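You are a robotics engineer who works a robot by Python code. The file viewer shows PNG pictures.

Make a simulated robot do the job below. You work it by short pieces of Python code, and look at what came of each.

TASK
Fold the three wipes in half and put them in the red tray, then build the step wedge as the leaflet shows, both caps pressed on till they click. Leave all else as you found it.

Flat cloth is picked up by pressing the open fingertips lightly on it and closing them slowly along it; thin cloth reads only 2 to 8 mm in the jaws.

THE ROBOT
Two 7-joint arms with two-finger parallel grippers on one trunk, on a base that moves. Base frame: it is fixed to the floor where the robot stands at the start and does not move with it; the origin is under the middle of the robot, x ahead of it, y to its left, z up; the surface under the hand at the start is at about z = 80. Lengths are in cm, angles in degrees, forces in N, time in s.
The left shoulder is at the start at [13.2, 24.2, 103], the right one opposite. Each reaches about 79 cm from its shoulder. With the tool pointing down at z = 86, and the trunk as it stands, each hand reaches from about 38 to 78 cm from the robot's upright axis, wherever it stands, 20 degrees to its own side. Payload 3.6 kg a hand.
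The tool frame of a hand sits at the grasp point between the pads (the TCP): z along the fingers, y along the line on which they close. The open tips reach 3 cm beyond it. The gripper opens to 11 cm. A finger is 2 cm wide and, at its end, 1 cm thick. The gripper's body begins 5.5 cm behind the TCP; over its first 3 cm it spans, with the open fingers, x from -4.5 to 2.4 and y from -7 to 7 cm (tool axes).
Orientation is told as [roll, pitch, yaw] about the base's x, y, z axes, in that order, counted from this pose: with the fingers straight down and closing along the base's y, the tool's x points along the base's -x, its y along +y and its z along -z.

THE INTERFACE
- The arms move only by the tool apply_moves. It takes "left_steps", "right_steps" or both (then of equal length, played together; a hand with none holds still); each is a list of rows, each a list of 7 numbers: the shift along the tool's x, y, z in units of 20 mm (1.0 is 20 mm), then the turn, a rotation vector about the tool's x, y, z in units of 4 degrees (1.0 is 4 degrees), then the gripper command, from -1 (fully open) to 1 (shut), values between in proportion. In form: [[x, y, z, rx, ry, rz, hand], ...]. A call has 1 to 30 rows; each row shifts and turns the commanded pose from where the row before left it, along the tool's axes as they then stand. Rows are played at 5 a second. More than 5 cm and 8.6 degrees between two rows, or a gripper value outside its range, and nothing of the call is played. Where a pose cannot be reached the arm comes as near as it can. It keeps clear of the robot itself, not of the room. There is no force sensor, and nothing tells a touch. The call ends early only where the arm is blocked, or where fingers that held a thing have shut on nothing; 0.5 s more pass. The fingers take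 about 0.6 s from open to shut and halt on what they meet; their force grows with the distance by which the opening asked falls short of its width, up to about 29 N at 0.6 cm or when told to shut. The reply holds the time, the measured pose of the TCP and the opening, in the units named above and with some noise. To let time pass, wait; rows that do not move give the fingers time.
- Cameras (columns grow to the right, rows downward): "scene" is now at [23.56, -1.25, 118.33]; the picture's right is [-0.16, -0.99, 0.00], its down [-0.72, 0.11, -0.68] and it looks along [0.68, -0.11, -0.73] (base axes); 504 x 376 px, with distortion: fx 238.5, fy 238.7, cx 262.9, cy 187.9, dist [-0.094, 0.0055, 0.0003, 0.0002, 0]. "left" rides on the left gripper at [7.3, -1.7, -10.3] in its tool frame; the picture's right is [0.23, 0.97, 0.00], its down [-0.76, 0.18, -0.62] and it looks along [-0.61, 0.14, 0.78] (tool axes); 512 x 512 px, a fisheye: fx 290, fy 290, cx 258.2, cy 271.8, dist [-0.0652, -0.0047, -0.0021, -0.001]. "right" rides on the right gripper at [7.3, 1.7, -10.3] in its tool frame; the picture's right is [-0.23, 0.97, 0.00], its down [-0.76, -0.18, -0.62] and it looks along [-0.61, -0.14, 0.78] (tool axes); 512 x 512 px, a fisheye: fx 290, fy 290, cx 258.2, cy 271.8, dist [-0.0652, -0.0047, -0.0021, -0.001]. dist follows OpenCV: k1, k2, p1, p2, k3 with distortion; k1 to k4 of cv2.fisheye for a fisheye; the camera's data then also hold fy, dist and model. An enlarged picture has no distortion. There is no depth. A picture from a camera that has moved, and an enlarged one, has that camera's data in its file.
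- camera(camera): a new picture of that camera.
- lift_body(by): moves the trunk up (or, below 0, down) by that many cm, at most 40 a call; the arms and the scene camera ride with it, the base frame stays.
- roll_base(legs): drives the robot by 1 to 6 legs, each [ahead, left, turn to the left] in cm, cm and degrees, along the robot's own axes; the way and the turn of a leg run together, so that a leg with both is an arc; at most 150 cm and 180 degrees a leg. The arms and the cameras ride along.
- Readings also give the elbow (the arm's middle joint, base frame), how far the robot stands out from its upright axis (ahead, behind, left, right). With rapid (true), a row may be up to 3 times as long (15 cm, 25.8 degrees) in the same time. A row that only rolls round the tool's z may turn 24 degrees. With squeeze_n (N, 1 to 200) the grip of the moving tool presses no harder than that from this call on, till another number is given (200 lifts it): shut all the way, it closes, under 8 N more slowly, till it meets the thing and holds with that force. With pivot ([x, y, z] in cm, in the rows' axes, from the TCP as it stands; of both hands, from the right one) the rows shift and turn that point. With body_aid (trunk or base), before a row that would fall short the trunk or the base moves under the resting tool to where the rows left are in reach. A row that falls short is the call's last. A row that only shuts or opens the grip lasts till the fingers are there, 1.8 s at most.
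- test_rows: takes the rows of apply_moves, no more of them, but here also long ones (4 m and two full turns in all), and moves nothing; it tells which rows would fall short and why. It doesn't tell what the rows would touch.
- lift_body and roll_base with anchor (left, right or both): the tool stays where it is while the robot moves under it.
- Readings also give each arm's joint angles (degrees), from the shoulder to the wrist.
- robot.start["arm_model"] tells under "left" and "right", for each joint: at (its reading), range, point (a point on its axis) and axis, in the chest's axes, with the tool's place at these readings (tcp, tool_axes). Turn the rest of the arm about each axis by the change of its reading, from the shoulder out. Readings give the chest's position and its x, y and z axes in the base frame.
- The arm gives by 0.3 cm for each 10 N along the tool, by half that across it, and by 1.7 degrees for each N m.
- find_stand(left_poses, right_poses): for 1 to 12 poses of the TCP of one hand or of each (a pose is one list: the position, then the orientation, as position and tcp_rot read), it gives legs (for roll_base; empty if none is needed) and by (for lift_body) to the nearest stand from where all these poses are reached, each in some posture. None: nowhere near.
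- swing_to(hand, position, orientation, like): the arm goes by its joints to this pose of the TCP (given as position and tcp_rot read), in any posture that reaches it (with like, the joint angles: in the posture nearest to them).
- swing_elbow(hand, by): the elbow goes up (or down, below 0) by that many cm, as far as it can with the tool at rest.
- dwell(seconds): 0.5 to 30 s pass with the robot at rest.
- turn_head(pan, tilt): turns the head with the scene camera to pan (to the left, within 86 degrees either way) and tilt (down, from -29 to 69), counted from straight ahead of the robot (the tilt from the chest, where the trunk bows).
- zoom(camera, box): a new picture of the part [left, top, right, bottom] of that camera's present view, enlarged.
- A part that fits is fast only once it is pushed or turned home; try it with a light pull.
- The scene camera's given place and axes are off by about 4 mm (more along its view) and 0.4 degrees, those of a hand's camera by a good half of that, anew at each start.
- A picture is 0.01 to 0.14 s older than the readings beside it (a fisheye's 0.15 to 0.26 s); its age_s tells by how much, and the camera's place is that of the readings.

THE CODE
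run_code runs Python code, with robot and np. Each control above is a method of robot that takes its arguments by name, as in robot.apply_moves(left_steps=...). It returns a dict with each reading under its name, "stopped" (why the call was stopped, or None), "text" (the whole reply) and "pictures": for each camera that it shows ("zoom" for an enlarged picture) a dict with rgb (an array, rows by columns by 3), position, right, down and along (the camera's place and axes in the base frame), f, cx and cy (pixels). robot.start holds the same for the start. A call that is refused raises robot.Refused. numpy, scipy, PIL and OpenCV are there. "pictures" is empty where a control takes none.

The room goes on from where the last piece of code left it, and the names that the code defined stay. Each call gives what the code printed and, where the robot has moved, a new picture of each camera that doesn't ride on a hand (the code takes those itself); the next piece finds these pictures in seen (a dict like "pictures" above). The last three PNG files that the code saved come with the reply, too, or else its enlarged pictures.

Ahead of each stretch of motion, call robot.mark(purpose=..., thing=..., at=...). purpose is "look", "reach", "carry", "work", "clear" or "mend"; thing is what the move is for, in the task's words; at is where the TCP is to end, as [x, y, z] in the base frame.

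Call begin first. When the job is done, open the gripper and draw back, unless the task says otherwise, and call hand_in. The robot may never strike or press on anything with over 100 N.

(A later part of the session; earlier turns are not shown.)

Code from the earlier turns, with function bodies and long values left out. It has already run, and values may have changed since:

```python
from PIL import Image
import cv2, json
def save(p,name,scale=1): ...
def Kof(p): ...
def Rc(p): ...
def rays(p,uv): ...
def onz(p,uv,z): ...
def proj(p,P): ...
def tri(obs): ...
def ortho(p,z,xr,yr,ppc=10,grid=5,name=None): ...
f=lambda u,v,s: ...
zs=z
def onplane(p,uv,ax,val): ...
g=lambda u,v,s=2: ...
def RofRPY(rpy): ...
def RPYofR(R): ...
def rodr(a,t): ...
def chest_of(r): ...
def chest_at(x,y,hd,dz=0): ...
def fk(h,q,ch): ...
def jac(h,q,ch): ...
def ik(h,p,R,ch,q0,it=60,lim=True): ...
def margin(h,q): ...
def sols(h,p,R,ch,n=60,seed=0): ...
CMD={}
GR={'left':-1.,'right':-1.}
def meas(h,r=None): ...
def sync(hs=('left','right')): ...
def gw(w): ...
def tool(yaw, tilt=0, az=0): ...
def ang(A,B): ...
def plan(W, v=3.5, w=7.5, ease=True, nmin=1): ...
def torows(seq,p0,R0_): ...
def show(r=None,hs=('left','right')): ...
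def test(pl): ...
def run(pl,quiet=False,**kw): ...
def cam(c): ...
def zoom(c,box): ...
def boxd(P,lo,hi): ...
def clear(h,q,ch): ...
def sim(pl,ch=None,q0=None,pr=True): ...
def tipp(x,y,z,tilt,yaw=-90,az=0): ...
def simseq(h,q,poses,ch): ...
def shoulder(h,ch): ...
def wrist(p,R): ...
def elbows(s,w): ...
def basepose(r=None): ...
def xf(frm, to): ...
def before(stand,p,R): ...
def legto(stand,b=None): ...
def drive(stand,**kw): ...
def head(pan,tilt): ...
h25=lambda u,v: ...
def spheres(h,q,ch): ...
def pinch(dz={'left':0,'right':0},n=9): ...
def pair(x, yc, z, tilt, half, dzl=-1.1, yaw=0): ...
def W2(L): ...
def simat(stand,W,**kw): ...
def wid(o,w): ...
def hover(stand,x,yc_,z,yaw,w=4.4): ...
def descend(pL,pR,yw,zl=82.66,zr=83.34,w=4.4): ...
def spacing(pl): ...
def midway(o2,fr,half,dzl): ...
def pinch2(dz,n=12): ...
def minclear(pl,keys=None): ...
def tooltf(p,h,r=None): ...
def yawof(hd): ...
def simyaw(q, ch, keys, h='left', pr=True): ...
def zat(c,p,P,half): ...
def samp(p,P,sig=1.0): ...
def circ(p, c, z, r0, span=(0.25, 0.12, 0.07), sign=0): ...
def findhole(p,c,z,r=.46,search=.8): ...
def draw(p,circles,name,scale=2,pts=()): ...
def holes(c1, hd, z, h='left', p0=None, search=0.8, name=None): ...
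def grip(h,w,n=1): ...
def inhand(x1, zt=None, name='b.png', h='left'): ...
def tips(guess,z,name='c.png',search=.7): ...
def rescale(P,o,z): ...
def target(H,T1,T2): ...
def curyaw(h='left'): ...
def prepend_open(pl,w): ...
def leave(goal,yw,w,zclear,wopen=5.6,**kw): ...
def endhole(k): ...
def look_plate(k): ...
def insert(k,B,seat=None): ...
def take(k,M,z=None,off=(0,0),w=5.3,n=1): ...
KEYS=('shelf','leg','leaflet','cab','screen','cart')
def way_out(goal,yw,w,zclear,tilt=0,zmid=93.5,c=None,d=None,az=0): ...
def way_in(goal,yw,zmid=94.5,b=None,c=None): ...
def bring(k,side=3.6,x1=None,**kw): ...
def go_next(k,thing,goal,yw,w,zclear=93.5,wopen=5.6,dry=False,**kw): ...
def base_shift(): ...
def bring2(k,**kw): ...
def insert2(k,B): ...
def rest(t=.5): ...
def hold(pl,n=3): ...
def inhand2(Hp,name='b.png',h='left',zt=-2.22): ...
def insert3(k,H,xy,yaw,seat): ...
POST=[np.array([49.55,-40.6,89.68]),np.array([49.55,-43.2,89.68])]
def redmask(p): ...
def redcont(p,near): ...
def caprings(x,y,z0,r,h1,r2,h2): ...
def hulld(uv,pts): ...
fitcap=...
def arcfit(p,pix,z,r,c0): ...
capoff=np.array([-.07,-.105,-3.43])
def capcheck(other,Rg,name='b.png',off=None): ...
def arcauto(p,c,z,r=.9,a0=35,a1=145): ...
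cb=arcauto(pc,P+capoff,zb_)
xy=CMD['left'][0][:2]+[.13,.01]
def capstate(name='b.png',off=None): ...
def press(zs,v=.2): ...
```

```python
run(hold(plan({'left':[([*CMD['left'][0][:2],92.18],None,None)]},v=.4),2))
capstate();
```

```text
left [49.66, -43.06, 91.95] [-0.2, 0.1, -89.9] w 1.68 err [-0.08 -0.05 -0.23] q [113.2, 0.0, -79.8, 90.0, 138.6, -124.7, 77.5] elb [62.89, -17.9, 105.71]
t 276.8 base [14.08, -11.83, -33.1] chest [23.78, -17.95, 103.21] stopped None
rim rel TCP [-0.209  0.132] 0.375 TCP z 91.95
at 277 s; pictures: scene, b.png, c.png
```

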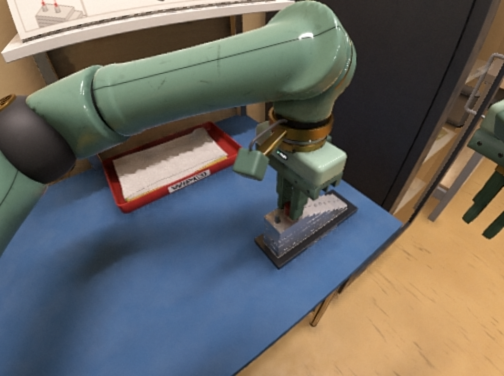

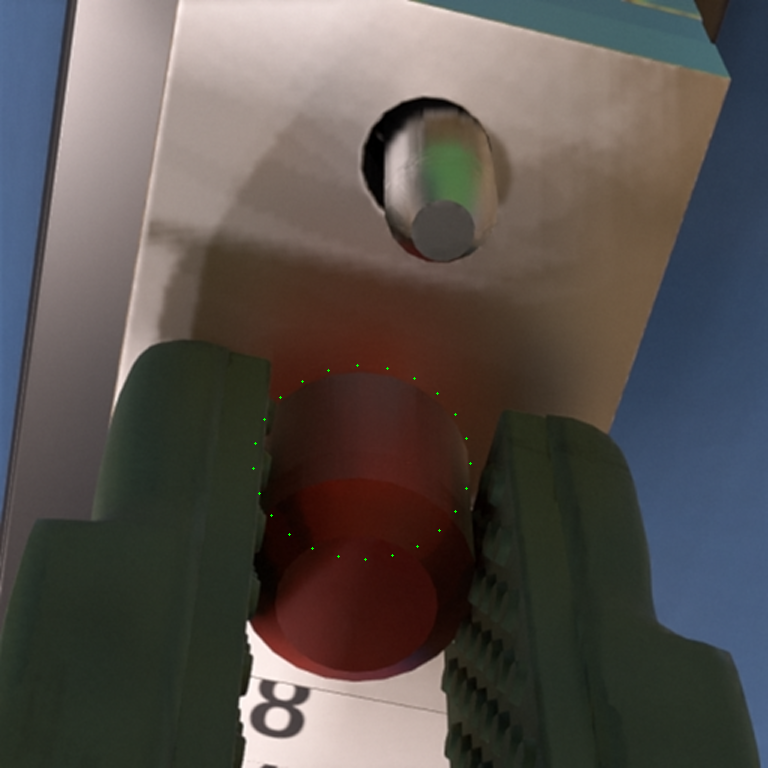

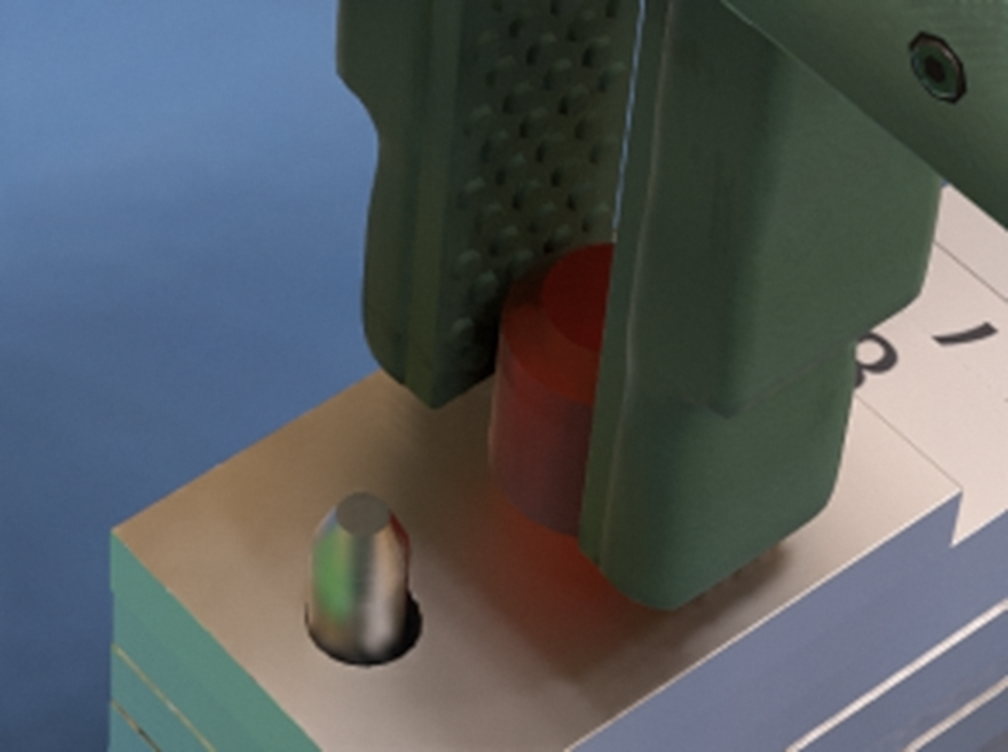

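```python
Rb=tool(0,9,0); goal=np.array([93.1,-3.2,82.9])-3*Rb[:,2]
if go_next('red cap','second red cap',goal,0,3.6,zclear=94.6,wopen=3.6,c=[64,-15,93.5],d=[84,-3.5,88],tilt=9):
    Lq=cam('left'); save(Lq,'a.png',1.5)
    pB=zat('left',Lq,[93.05,-3.2,81],45); cB=fitcap(pB,[93.05,-3.2,81])
    tB=circ(pB,cB[:2],81.95,.6,span=(.15,.07,.04)); print(tB)
    draw(pB,[(tB[0],79.95,.9,(0,255,0)),(tB[0],81.65,.9,(0,255,0)),(tB[0],81.95,tB[1],(0,255,255))],'b.png',1.5)
    save(base_shift()[0],'c.png',1.5)
```

```text
23 rows: every row is in reach
 sim left q [ 107.   63.  -83.   74.  116. -107.   77.] elb [ 67.  15. 102.] minmargin 14 err 0.0 {'shelf': 5.2, 'wall': -0.4}
left [49.64, -43.08, 92.24] [-0.3, 0.1, -89.9] w 3.57 err [-0.1  -0.07  0.06] q [113.5, 0.0, -79.7, 89.8, 139.0, -124.8, 77.5] elb [62.92, -17.9, 105.9]
t 277.5 base [14.08, -11.83, -33.1] chest [23.75, -17.93, 103.23] stopped None
left [92.53, -3.14, 85.92] [0.3, -8.9, -0.1] w 3.57 err [-0.1   0.06  0.06] q [106.9, 63.0, -83.6, 74.2, 115.7, -107.1, 77.8] elb [66.81, 14.59, 102.61]
t 282.2 base [14.08, -11.83, -33.1] chest [23.72, -17.9, 103.27] stopped None
cap [93.226 -3.563  0.863  1.764] res 1.14
(array([93.289, -3.545]), np.float64(0.6260373773809843), 0.625)
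base shift [([-0.02, -0.01], 0.98), ([0.01, 0.0], 0.99), ([-0.06, 0.02], 0.84)]
at 282 s; pictures: scene, a.png, b.png, c.png
```

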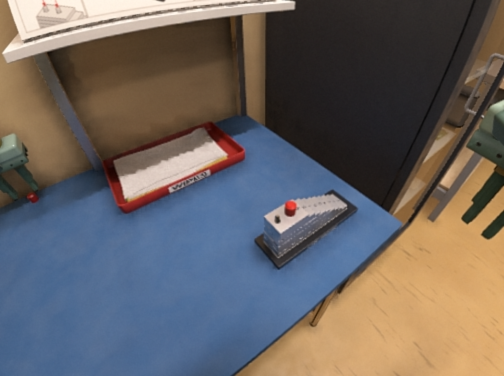

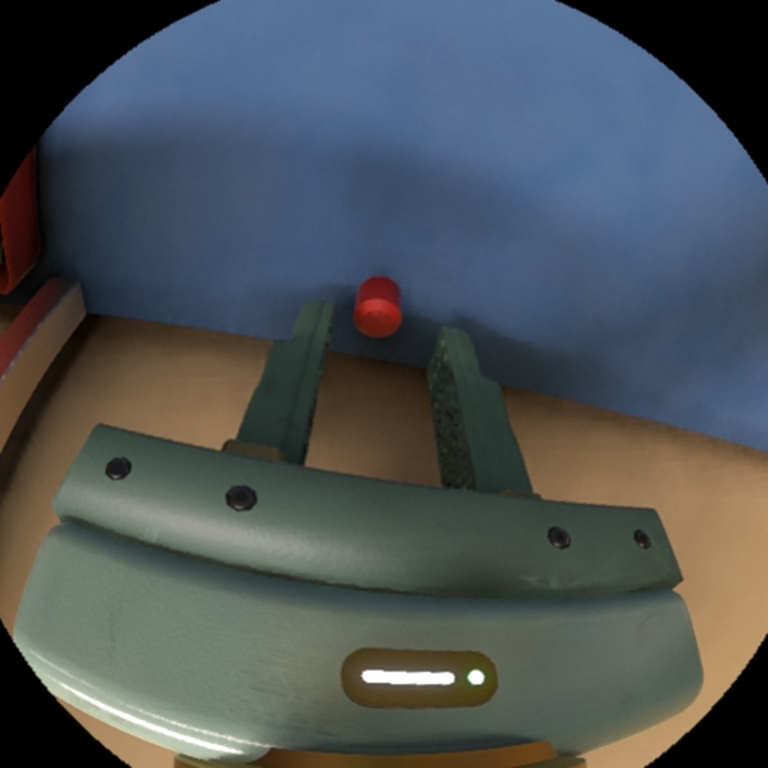

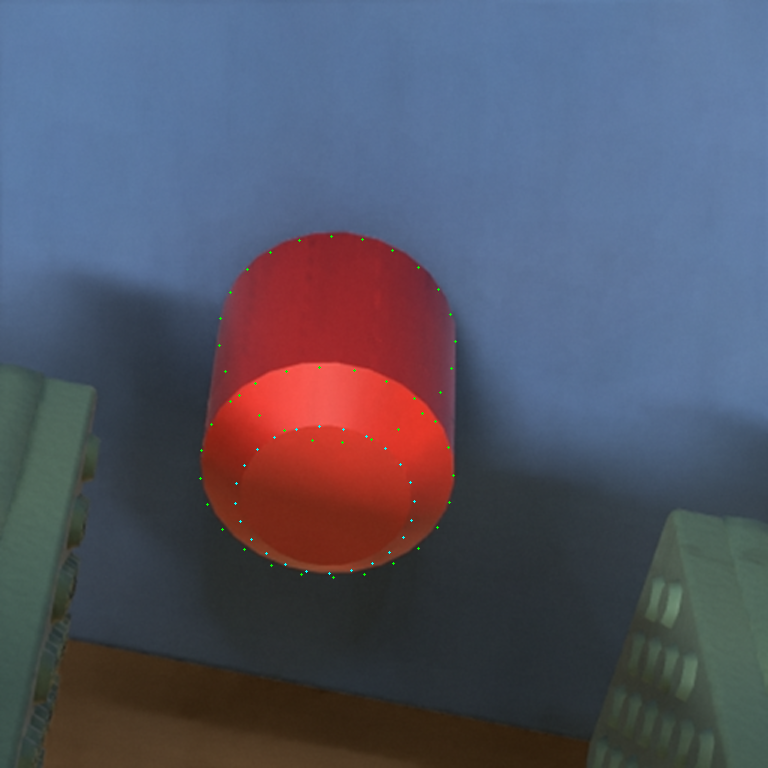

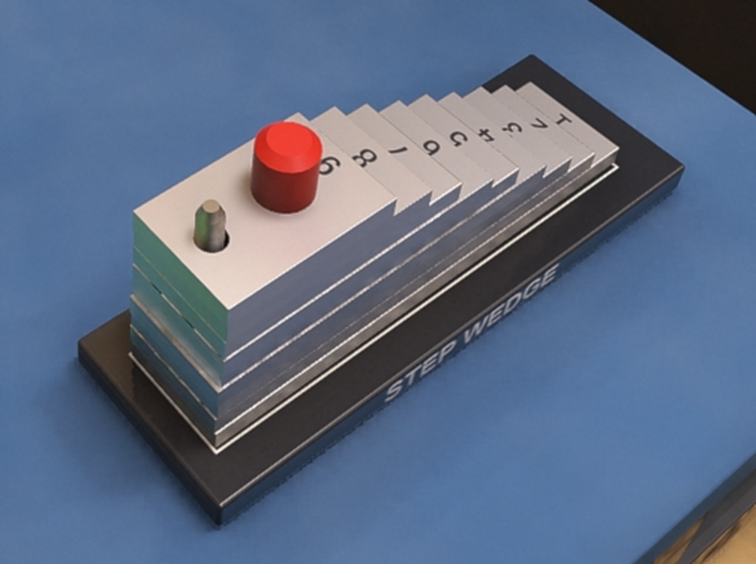

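```python
robot.mark(purpose='reach',thing='second red cap',at=[92.82,-3.45,83.36])
run(plan({'left':[([92.88,-3.48,84.8],None,None),([92.88,-3.48,83.3],None,2.8)]},v=1.2))
p,R=CMD['left']; run({'left':[(p,R,gw(2.2)),(p,R,gw(1.8)),(p,R,1.)]})
pB3=zat('left',cam('left'),[93.24,-3.5,81],45); P,R=meas('left')
tB=circ(pB3,[93.24,-3.5],81.95,.6,span=(.12,.06,.04)); sB=circ(pB3,tB[0],81.65,.9,span=(.1,.05,.04)); bB=arcauto(pB3,tB[0],79.95,a0=125,a1=235); print(tB,sB,bB,P)
draw(pB3,[(bB[0],79.95,.9,(0,255,0)),(sB[0],81.65,.9,(0,255,0)),(tB[0],81.95,tB[1],(0,255,255))],'b.png',1.5)
capB_tool=R.T@(np.r_[bB[0],79.95]-P); Rpick=R; print(capB_tool)
```

```text
left [92.74, -3.47, 83.29] [0.3, -8.9, -0.2] w 2.97 err [-0.14  0.01 -0.01] q [103.7, 62.4, -83.6, 73.5, 112.9, -102.7, 75.8] elb [66.91, 14.31, 101.59]
t 283.5 base [14.08, -11.83, -33.1] chest [23.72, -17.9, 103.27] stopped None
left [92.78, -3.42, 83.37] [0.1, -9.2, -0.2] w 1.71 err [-0.1   0.06  0.07] q [103.6, 62.6, -83.4, 73.6, 112.6, -102.3, 75.7] elb [66.91, 14.4, 101.6]
t 284.7 base [14.08, -11.83, -33.1] chest [23.71, -17.89, 103.28] stopped None
(array([93.126, -3.635]), np.float64(0.5971711188668045), 0.8888888888888888) (array([93.115, -3.631]), np.float64(0.8890418499697438), 0.7916666666666666) (array([93.147, -3.632]), 1.0) [92.78 -3.42 83.37]
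[ 0.184 -0.217  3.434]
at 285 s; pictures: scene, b.png
```

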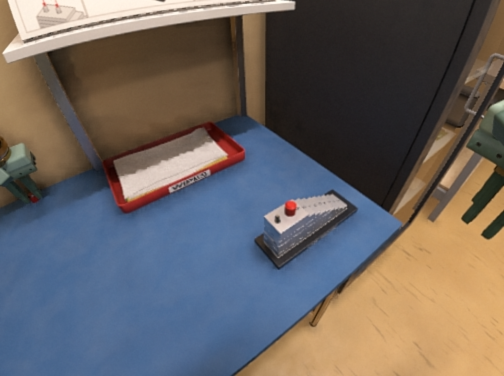

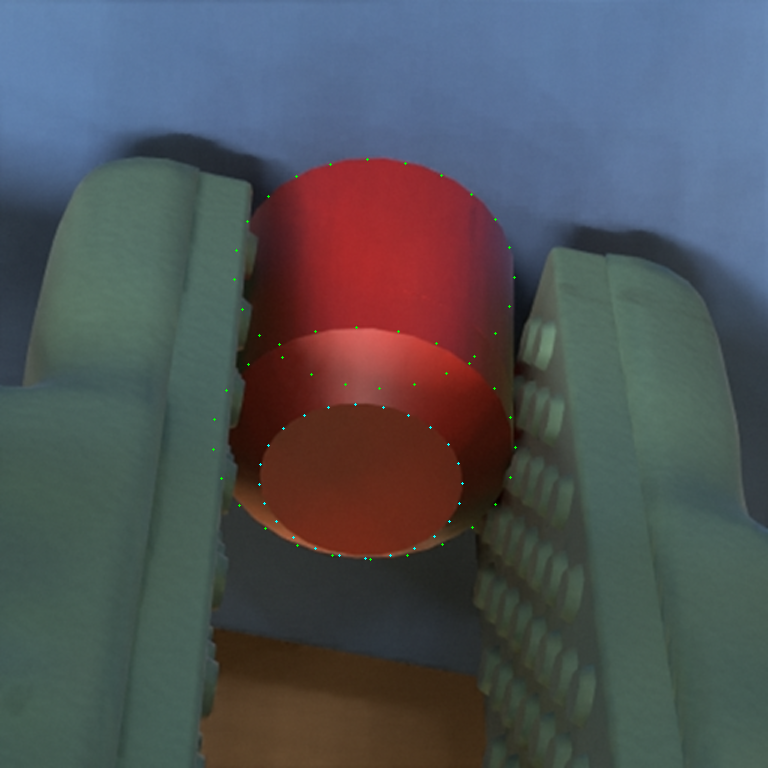

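```python
print(CMD, GR)
print(meas('left'))
print(capB_tool, Rpick)
print(POST)
```

```text
{'left': (array([92.88, -3.48, 83.3 ]), array([[-0.988, -0.   ,  0.156],
       [-0.   ,  1.   ,  0.   ],
       [-0.156, -0.   , -0.988]])), 'right': (array([ 29.96, -54.32, 100.03]), array([[ 0.139,  0.99 ,  0.003],
       [ 0.99 , -0.139, -0.   ],
       [ 0.   ,  0.003, -1.   ]]))} {'left': 1.0, 'right': np.float64(0.7272727272727273)}
(array([92.78, -3.42, 83.37]), array([[-0.987,  0.003,  0.16 ],
       [ 0.003,  1.   ,  0.001],
       [-0.16 ,  0.002, -0.987]]))
[ 0.184 -0.217  3.434] [[-0.987  0.003  0.16 ]
 [ 0.003  1.     0.001]
 [-0.16   0.002 -0.987]]
[array([ 49.55, -40.6 ,  89.68]), array([ 49.55, -43.2 ,  89.68])]
at 285 s; pictures: none, as the robot has not moved
```

```python
Rc=tool(-90,9,-90)
off2=Rc@capB_tool; print(off2, Rpick@capB_tool)
tip=np.array([49.57,-40.65,89.68])
hov=tip+[0,0,.7]-off2
print(hov)
W=[([92.3,-3.5,85.2],None,None),([84,-4.5,89],tool(-8,9,-8),None),([66,-16,94.5],tool(-45,9,-45),None),(hov+[1.0,3.0,2.0],tool(-88,9,-88),None),(hov,Rc,None)]
pl=hold(plan({'left':W},v=3.2,w=7))
test(pl); print(minclear(pl,KEYS))
for p_,R_,g_ in pl['left']: print(p_.round(2))
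save(zoom('scene',[245,180,365,275]),'a.png',1.5)
```

```text
[-0.217 -0.355 -3.421] [ 0.367 -0.212 -3.42 ]
[ 49.787 -40.295  93.801]
24 rows: every row is in reach
4.6
[92.5  -3.49 84.8 ]
[91.05 -3.59 86.36]
[87.94 -3.92 87.72]
[84.58 -4.39 88.79]
[81.75 -5.1  89.84]
[78.93 -6.29 90.87]
[76.15 -7.87 91.85]
[73.43 -9.73 92.75]
[ 70.81 -11.77  93.51]
[ 68.32 -13.89  94.11]
[ 66.01 -15.99  94.5 ]
[ 63.8  -18.17  94.76]
[ 61.59 -20.59  95.01]
[ 59.43 -23.2   95.23]
[ 57.36 -25.93  95.42]
[ 55.43 -28.74  95.58]
[ 53.68 -31.57  95.69]
[ 52.15 -34.35  95.77]
[ 50.89 -37.05  95.8 ]
[ 50.13 -39.13  94.81]
[ 49.79 -40.29  93.8 ]
[ 49.79 -40.29  93.8 ]
[ 49.79 -40.29  93.8 ]
[ 49.79 -40.29  93.8 ]
at 285 s; pictures: scene, a.png
```

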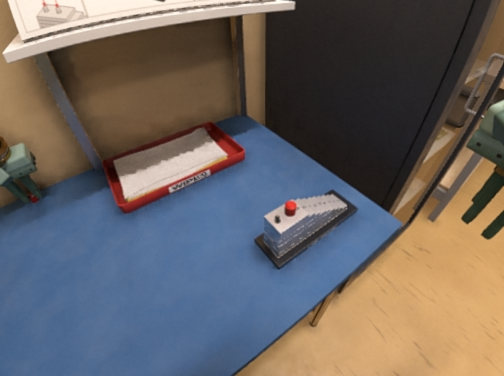

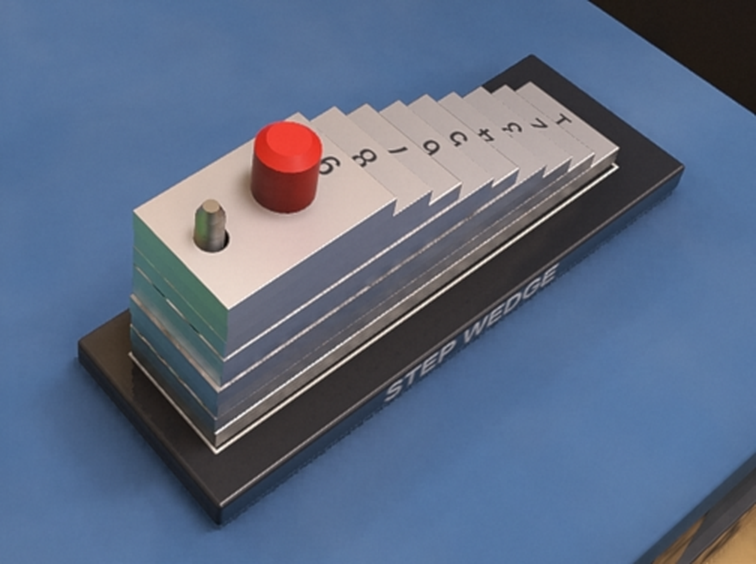

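```python
robot.mark(purpose='carry',thing='second cap',at=[float(x) for x in hov])
run(pl)
P,R=meas('left'); offm=R@capB_tool; print(P,offm,P+offm)
p=cam('left'); c=P+offm
pz=zat('left',p,c+[0,-.8,.3],62)
cb=arcauto(pz,c,c[2]); print(cb)
draw(pz,[(c[:2],c[2],.9,(0,255,0)),(cb[0],c[2],.9,(255,255,0)),(tip[:2],tip[2],.225,(0,255,255))],'b.png',1.5)
save(zoom('scene',[258,188,312,228]),'c.png',2)
```

```text
left [49.69, -40.37, 93.84] [-0.1, -8.8, -89.8] w 1.71 err [-0.1  -0.08  0.04] q [114.6, 8.6, -77.8, 103.9, 132.1, -115.7, 77.7] elb [65.39, -13.91, 106.59]
t 289.6 base [14.08, -11.83, -33.1] chest [23.71, -17.92, 103.26] stopped None
[ 49.69 -40.37  93.84] [-0.222 -0.344 -3.422] [ 49.468 -40.714  90.418]
Traceback (most recent call last):
  File "code109", line 5, in <module>
    pz=zat('left',p,c+[0,-.8,.3],62)
  File "code52", line 4, in zat
    u,v=proj(p,P)[0]; u=np.clip(u,half,(512 if c!='scene' else 504)-half); v=np.clip(v,half,(512 if c!='scene' else 376)-half)
        ~~~~^^^^^
  File "code6", line 20, in proj
    P=np.array(P,float).reshape(-1,3); c=(P-p['position'])@Rc(p)
                                                           ~~^^^
TypeError: 'numpy.ndarray' object is not callable
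at 290 s; pictures: scene
```

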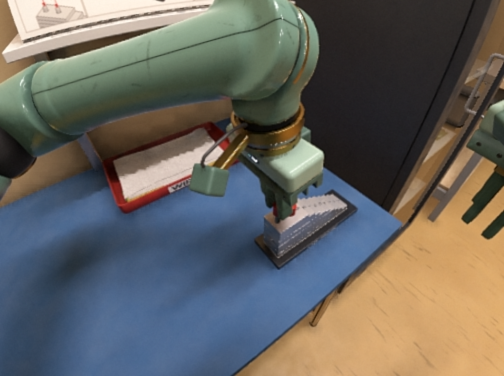

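```python
import linecache
Rcap=Rc
src=linecache.getlines('code6'); 
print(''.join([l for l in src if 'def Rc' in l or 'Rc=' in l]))
def Rc(p): return np.array([p['right'],p['down'],p['along']],float).T
P,R=meas('left'); offm=R@capB_tool
p=cam('left'); c=P+offm
pz=zat('left',p,c+[0,-.8,.3],62)
cb=arcauto(pz,c,c[2]); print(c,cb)
draw(pz,[(c[:2],c[2],.9,(0,255,0)),(cb[0],c[2],.9,(255,255,0)),(tip[:2],tip[2],.225,(0,255,255))],'b.png',1.5)
save(zoom('scene',[258,188,312,228]),'c.png',2)
```

```text
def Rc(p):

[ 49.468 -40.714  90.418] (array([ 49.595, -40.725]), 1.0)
at 290 s; pictures: b.png, c.png
```

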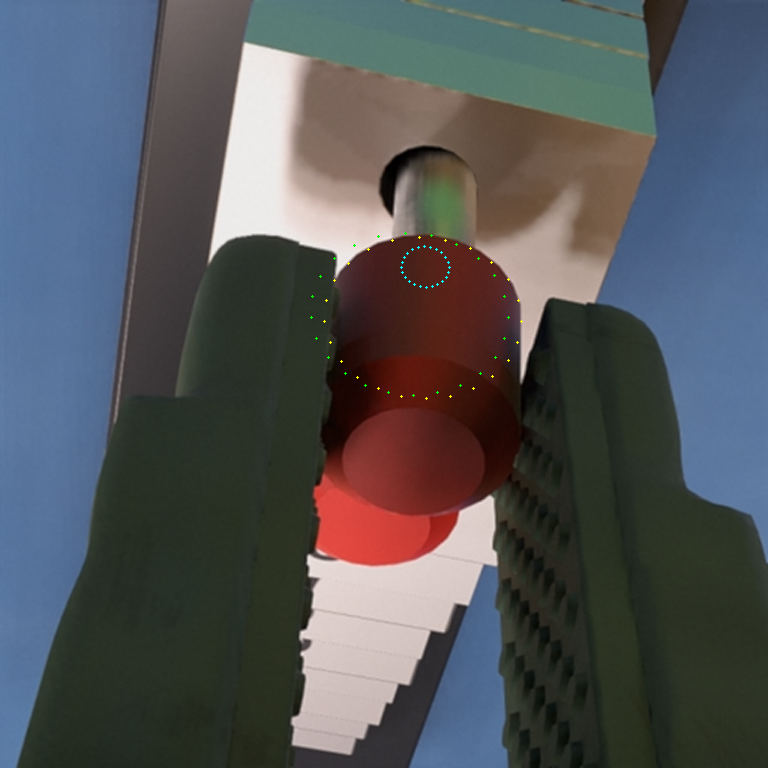

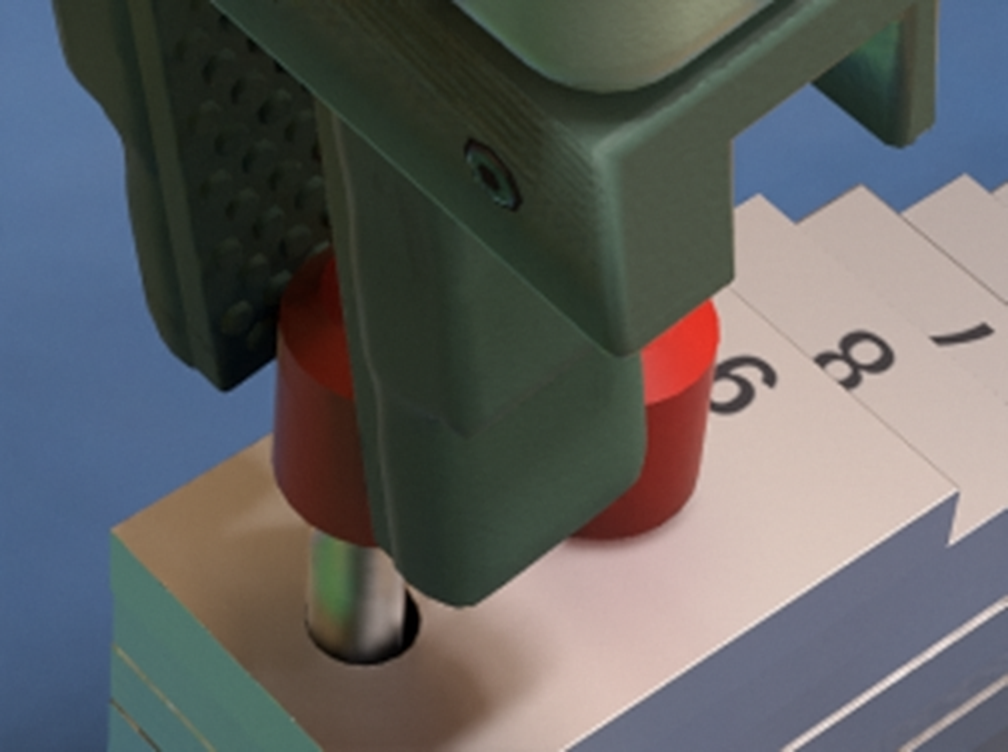

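```python
i=[k for k,l in enumerate(src) if 'def Rc' in l][0]; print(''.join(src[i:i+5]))
t=circ(pz,c[:2]+[.12,0],c[2]+2,.6,span=(.15,.07,.04)); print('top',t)
A=np.linspace(0,2*np.pi,24)
for cy in (-40.65,):
    draw(pz,[((49.57,cy),88.53,.4,(0,255,0)),((49.57,cy),89.3,.4,(0,255,255)),(t[0],c[2]+2,t[1],(255,255,0)),((49.57,-43.25),90.53,.6,(255,255,255)),((49.57,-43.25),90.23,.9,(255,255,255))],'b.png',2.5)
im=Image.open('b.png'); im.crop((400,180,1000,1000)).resize((900,1230),Image.BICUBIC).save('b.png')
```

```text
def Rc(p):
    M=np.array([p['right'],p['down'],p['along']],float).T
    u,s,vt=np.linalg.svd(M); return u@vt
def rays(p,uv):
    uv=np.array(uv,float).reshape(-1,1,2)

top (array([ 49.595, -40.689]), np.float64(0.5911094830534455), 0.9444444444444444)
at 290 s; pictures: b.png
```

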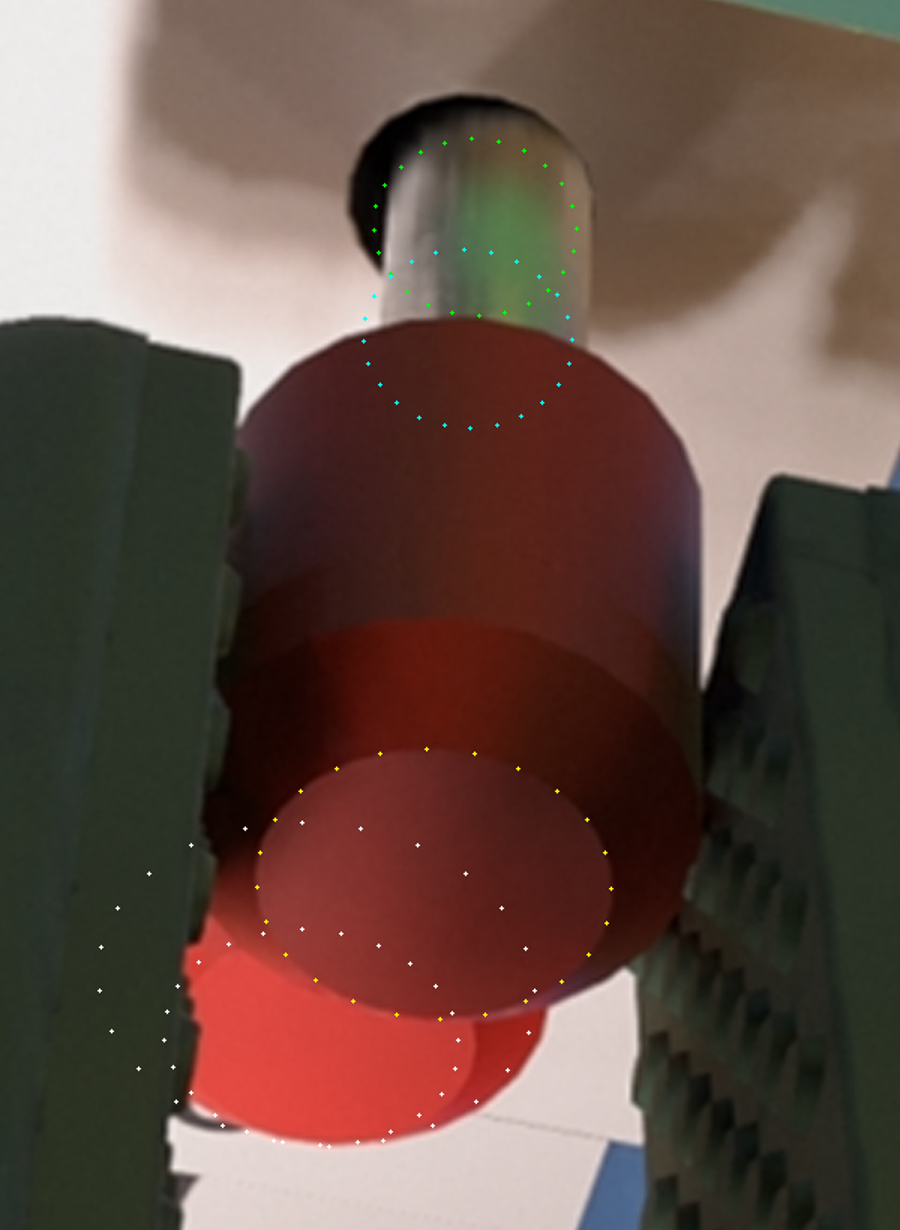

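```python
def Rc(p):
    M=np.array([p['right'],p['down'],p['along']],float).T
    u,s,vt=np.linalg.svd(M); return u@vt
ps=zoom('scene',[262,198,302,228]); print(ps['position'], ps['rgb'].shape)
cp=np.array(ps['position']); d=np.array([49.6,-40.6])-cp[:2]; d/=np.linalg.norm(d); rt=np.array([d[1],-d[0]]); print(d,rt)
import matplotlib; matplotlib.use('Agg'); import matplotlib.pyplot as plt
# rectified view on the vertical plane through the post, facing the scene camera
us=np.linspace(-2.2,2.2,881); zs=np.linspace(93,87,1201)
Pq=np.zeros((len(zs),len(us),3)); Pq[...,:2]=np.array([49.6,-40.6])+us[None,:,None]*rt; Pq[...,2]=zs[:,None]
I=samp(ps,Pq)
plt.figure(figsize=(9,11)); plt.imshow(I.astype(np.uint8),extent=[us[0],us[-1],zs[-1],zs[0]]); plt.xticks(np.arange(-2,2.01,.2),rotation=90); plt.grid(alpha=.25); plt.tight_layout(); plt.savefig('a.png',dpi=100); plt.close()
```

```text
[ 33.8  -25.31 118.24] (376, 504, 3)
[ 0.719 -0.695] [-0.695 -0.719]
Traceback (most recent call last):
  File "code112", line 6, in <module>
    import matplotlib; matplotlib.use('Agg'); import matplotlib.pyplot as plt
    ^^^^^^^^^^^^^^^^^
ModuleNotFoundError: No module named 'matplotlib'
at 290 s; pictures: 519_zoom.png
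```

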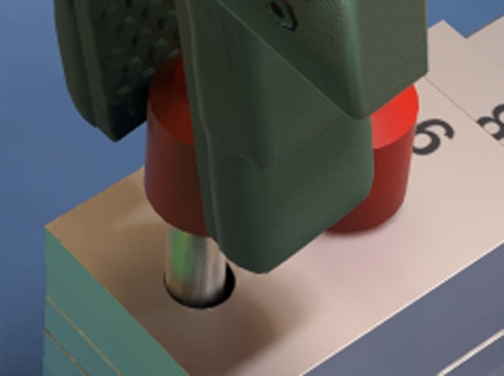

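```python
def rect(name='a.png'):
    ps=zoom('scene',[262,198,302,228])
    us=np.linspace(-2.2,2.2,881); zs=np.linspace(93,87,1201)
    Pq=np.zeros((len(zs),len(us),3)); Pq[...,:2]=np.array([49.6,-40.6])+us[None,:,None]*rt; Pq[...,2]=zs[:,None]
    I=np.ascontiguousarray(samp(ps,Pq)).astype(np.uint8); J=I.copy()
    for u in np.arange(-2,2.01,.5):
        x=int(round((u+2.2)*200)); cv2.line(J,(x,0),(x,1200),(255,255,0),1); cv2.putText(J,'%.1f'%u,(x+2,15),0,.5,(255,255,255),1)
    for z in np.arange(87.5,93,.5):
        cv2.putText(J,'%.1f'%z,(2,int((93-z)*200)),0,.5,(255,255,255),1)
    Image.fromarray(cv2.addWeighted(I,.6,J,.4,0)).save(name); return I,us,zs
I,us,zs=rect()
```

```text
at 290 s; pictures: a.png
```

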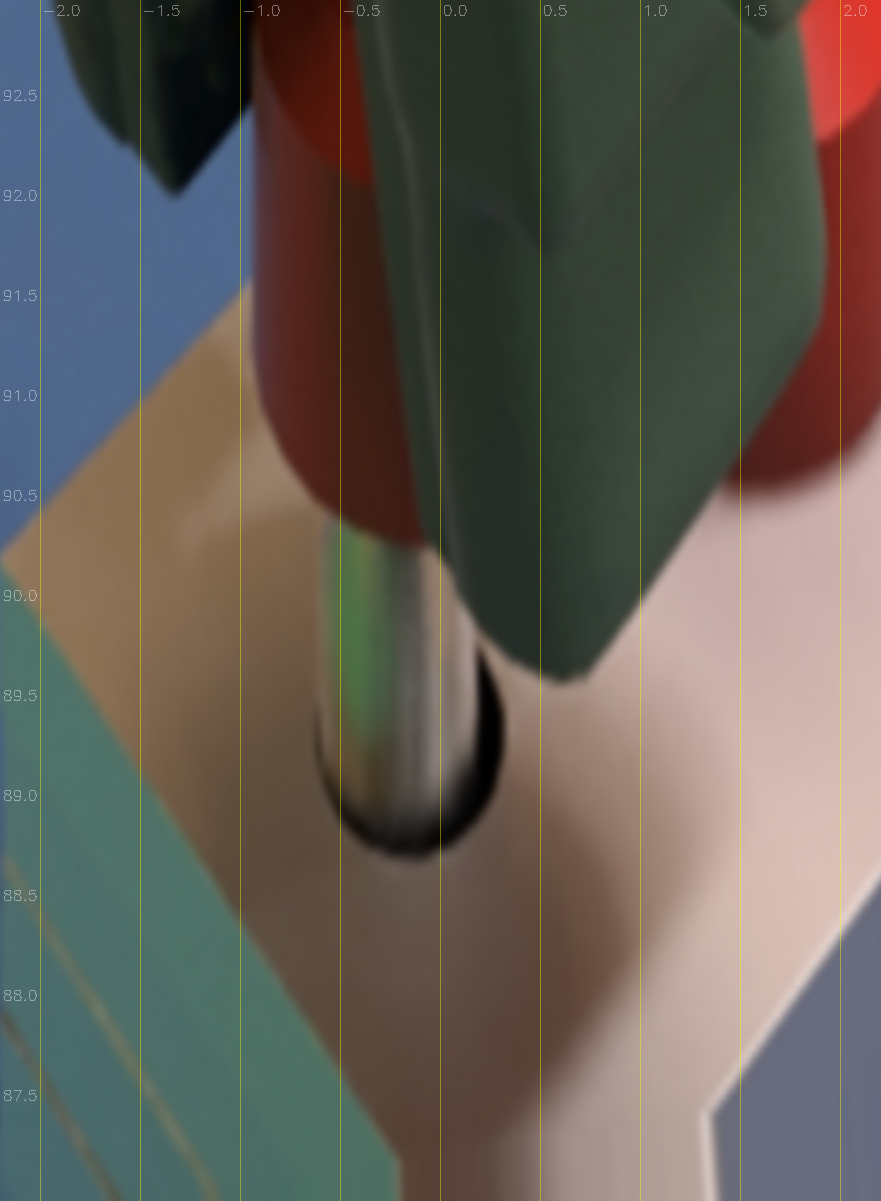

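```python
tg=CMD['left'][0]+[.035,.17,0]; tg[2]=93.15
robot.mark(purpose='carry',thing='second cap',at=[float(x) for x in tg])
run(hold(plan({'left':[(tg,None,None)]},v=.4),2))
P,R=meas('left'); offm=R@capB_tool+[.127,0,0]; c=P+offm
pz=zat('left',cam('left'),c+[0,-.3,.3],50)
cb=arcauto(pz,c,c[2]); print(c,cb)
draw(pz,[(cb[0],c[2],.9,(255,255,0)),(cb[0],88.53,.4,(0,255,255))],'b.png',1.8)
I,us,zs=rect()
```

```text
left [49.74, -40.21, 93.25] [-0.1, -8.8, -89.7] w 1.71 err [-0.08 -0.09  0.1 ] q [113.9, 8.9, -78.1, 104.6, 131.1, -115.3, 77.7] elb [65.6, -13.8, 106.2]
t 290.7 base [14.08, -11.83, -33.1] chest [23.71, -17.92, 103.26] stopped None
[ 49.646 -40.554  89.828] (array([ 49.616, -40.532]), 0.95)
at 291 s; pictures: scene, b.png, a.png
```

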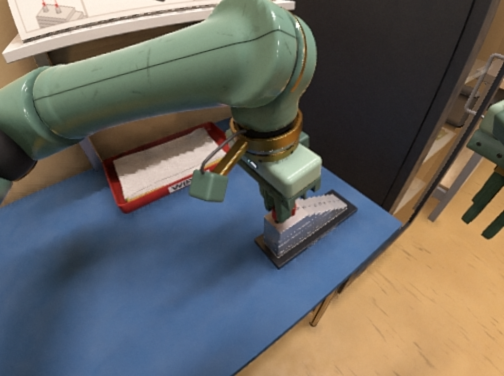

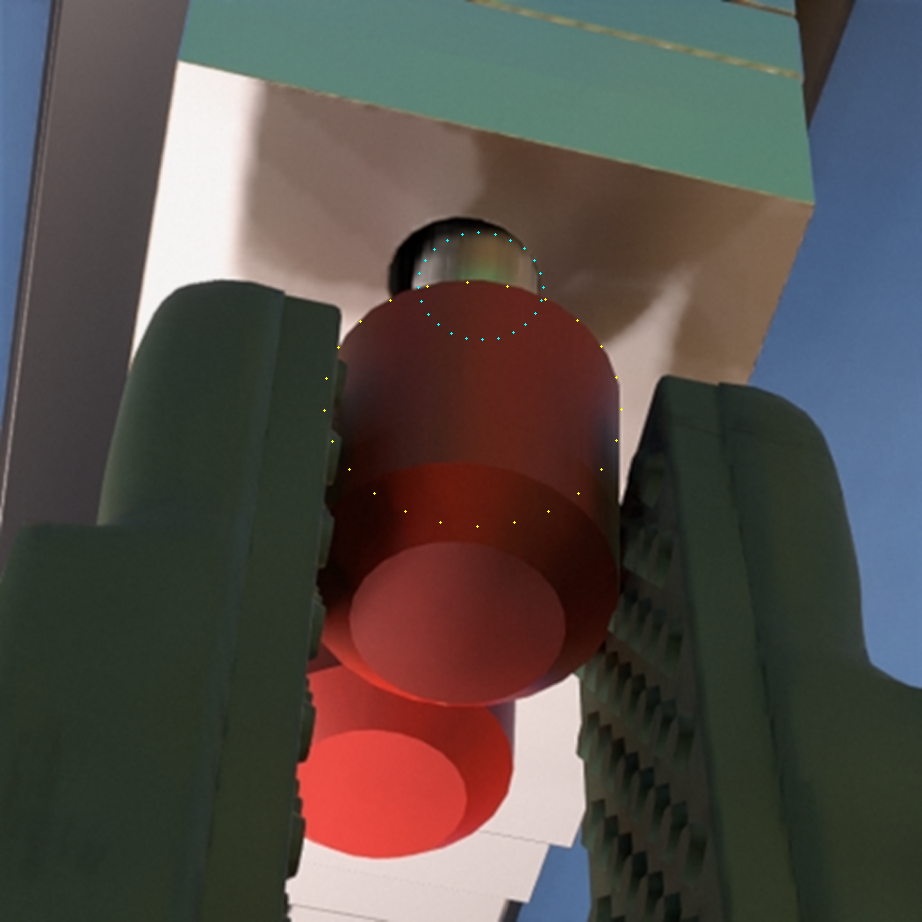

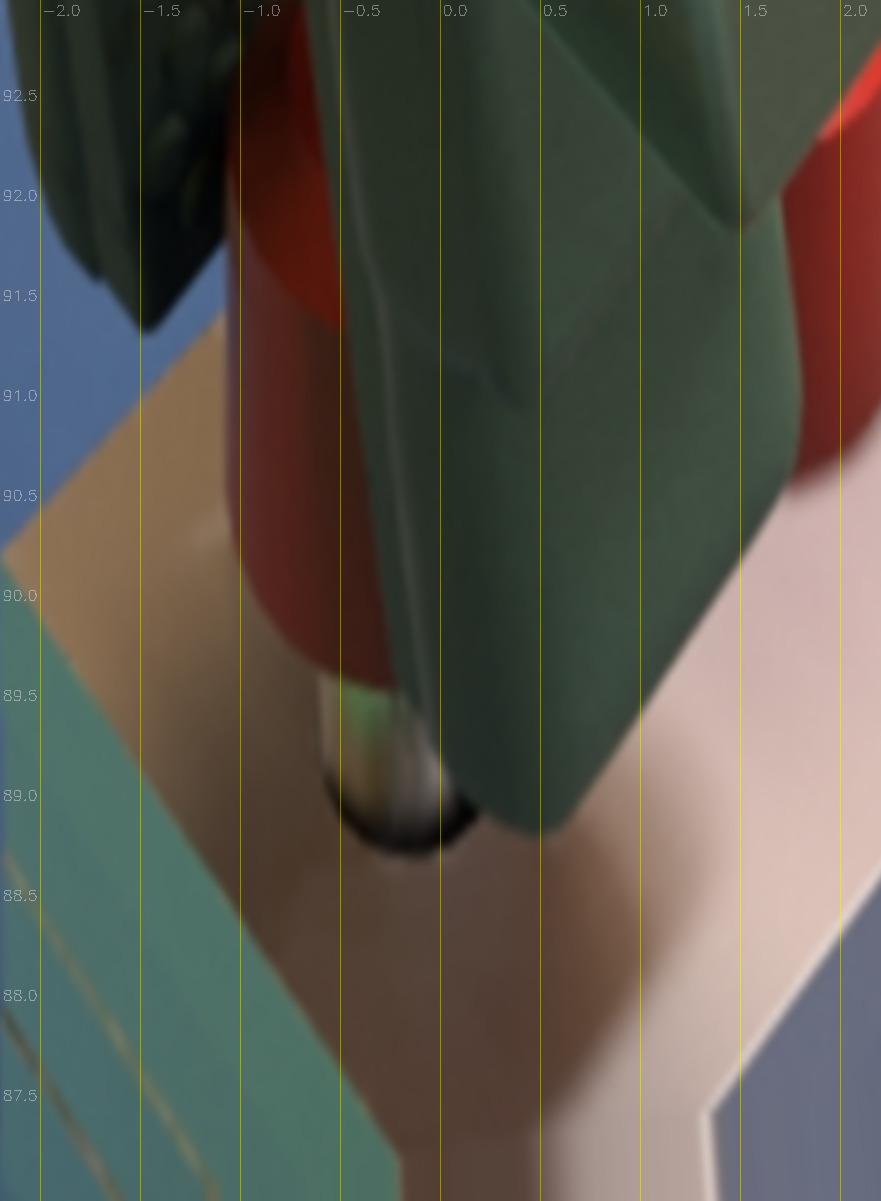

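```python
robot.mark(purpose='work',thing='second cap',at=[float(CMD['left'][0][0]),float(CMD['left'][0][1]),91.95])
zz=press([92.3],v=.3)
if zz[-1]<92.5:
    zz=press([91.6],v=.2)
P,R=meas('left'); c=P+offm
pz=zat('left',cam('left'),c+[0,-.3,.3],50)
cb=arcauto(pz,c,c[2]); print(c,cb)
draw(pz,[(cb[0],c[2],.9,(255,255,0))],'b.png',1.8)
I,us,zs=rect()
```

```text
cmd 92.3 z 92.41 force ~3 N [ 49.74 -40.18] [-0.2, -8.8, -89.7] 1.71
cmd 91.6 z 92.15 force ~17 N [ 49.72 -40.13] [-0.3, -9.2, -89.7] 1.71
[ 49.626 -40.474  88.728] (array([ 49.663, -40.492]), 0.4)
at 293 s; pictures: scene, b.png, a.png
```

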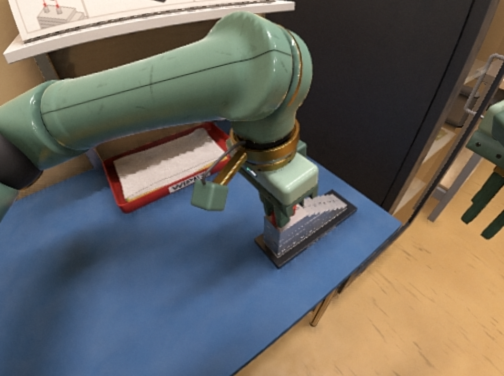

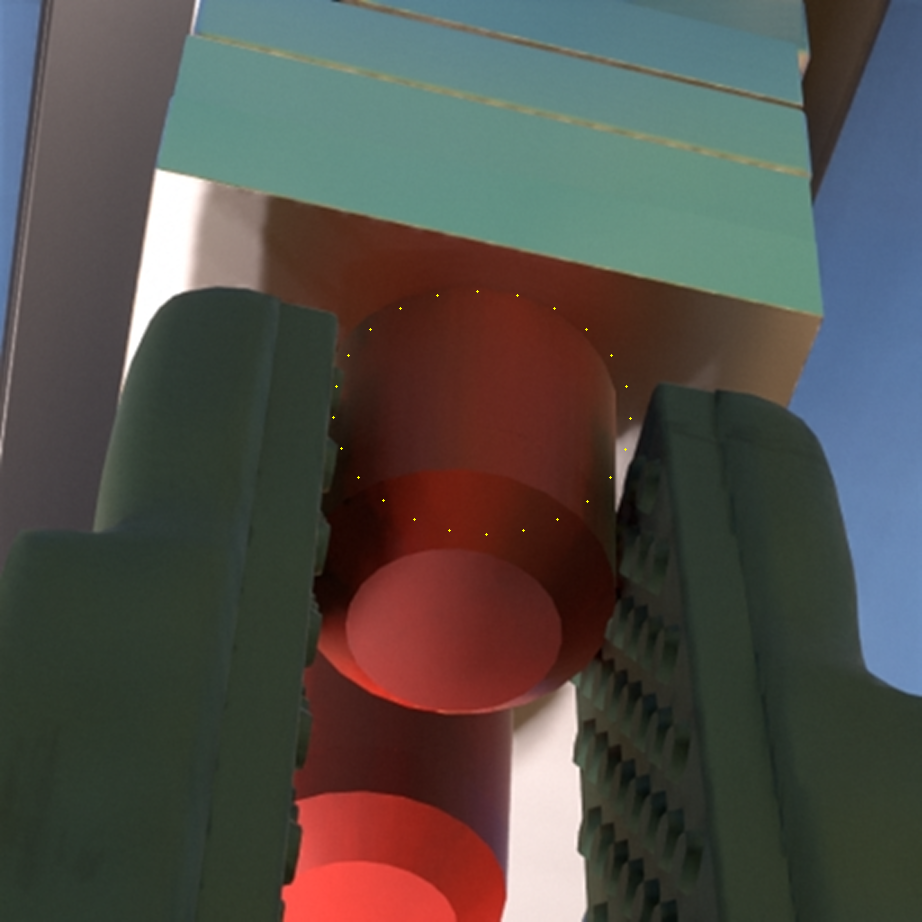

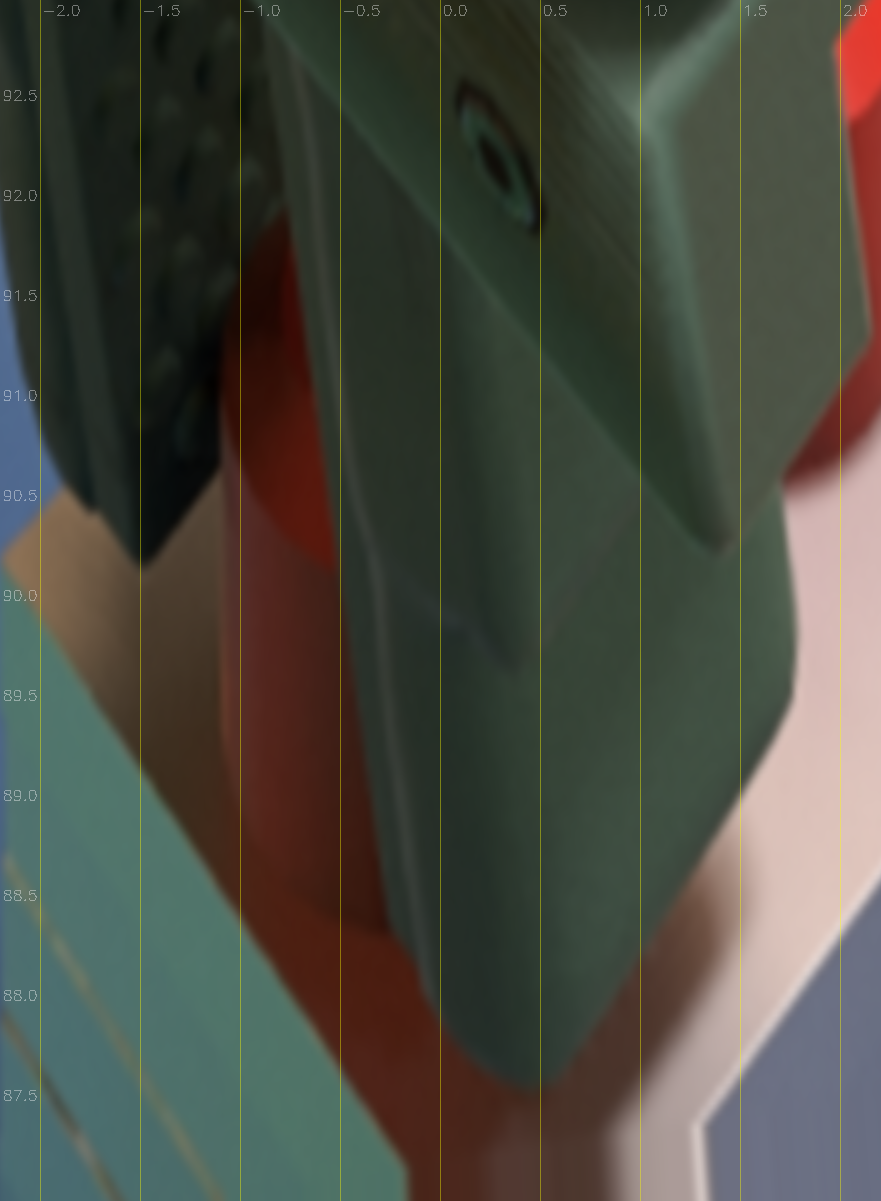

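```python
zz=press([91.35,91.1],v=.2)
P,R=meas('left'); c=P+offm
pz=zat('left',cam('left'),c+[0,-1,1],70)
t=circ(pz,c[:2],c[2]+2,.6,span=(.15,.07,.04)); print(c,t)
draw(pz,[(t[0],c[2]+2,t[1],(255,255,0))],'b.png',1.8)
I,us,zs=rect()
```

```text
cmd 91.35 z 92.15 force ~26 N [ 49.71 -40.13] [-0.1, -9.2, -89.7] 1.71
cmd 91.1 z 92.14 force ~34 N [ 49.7  -40.13] [0.0, -9.3, -89.7] 1.71
[ 49.606 -40.474  88.718] (array([ 49.591, -40.469]), np.float64(0.597389636508989), 0.8611111111111112)
at 294 s; pictures: scene, b.png, a.png
```

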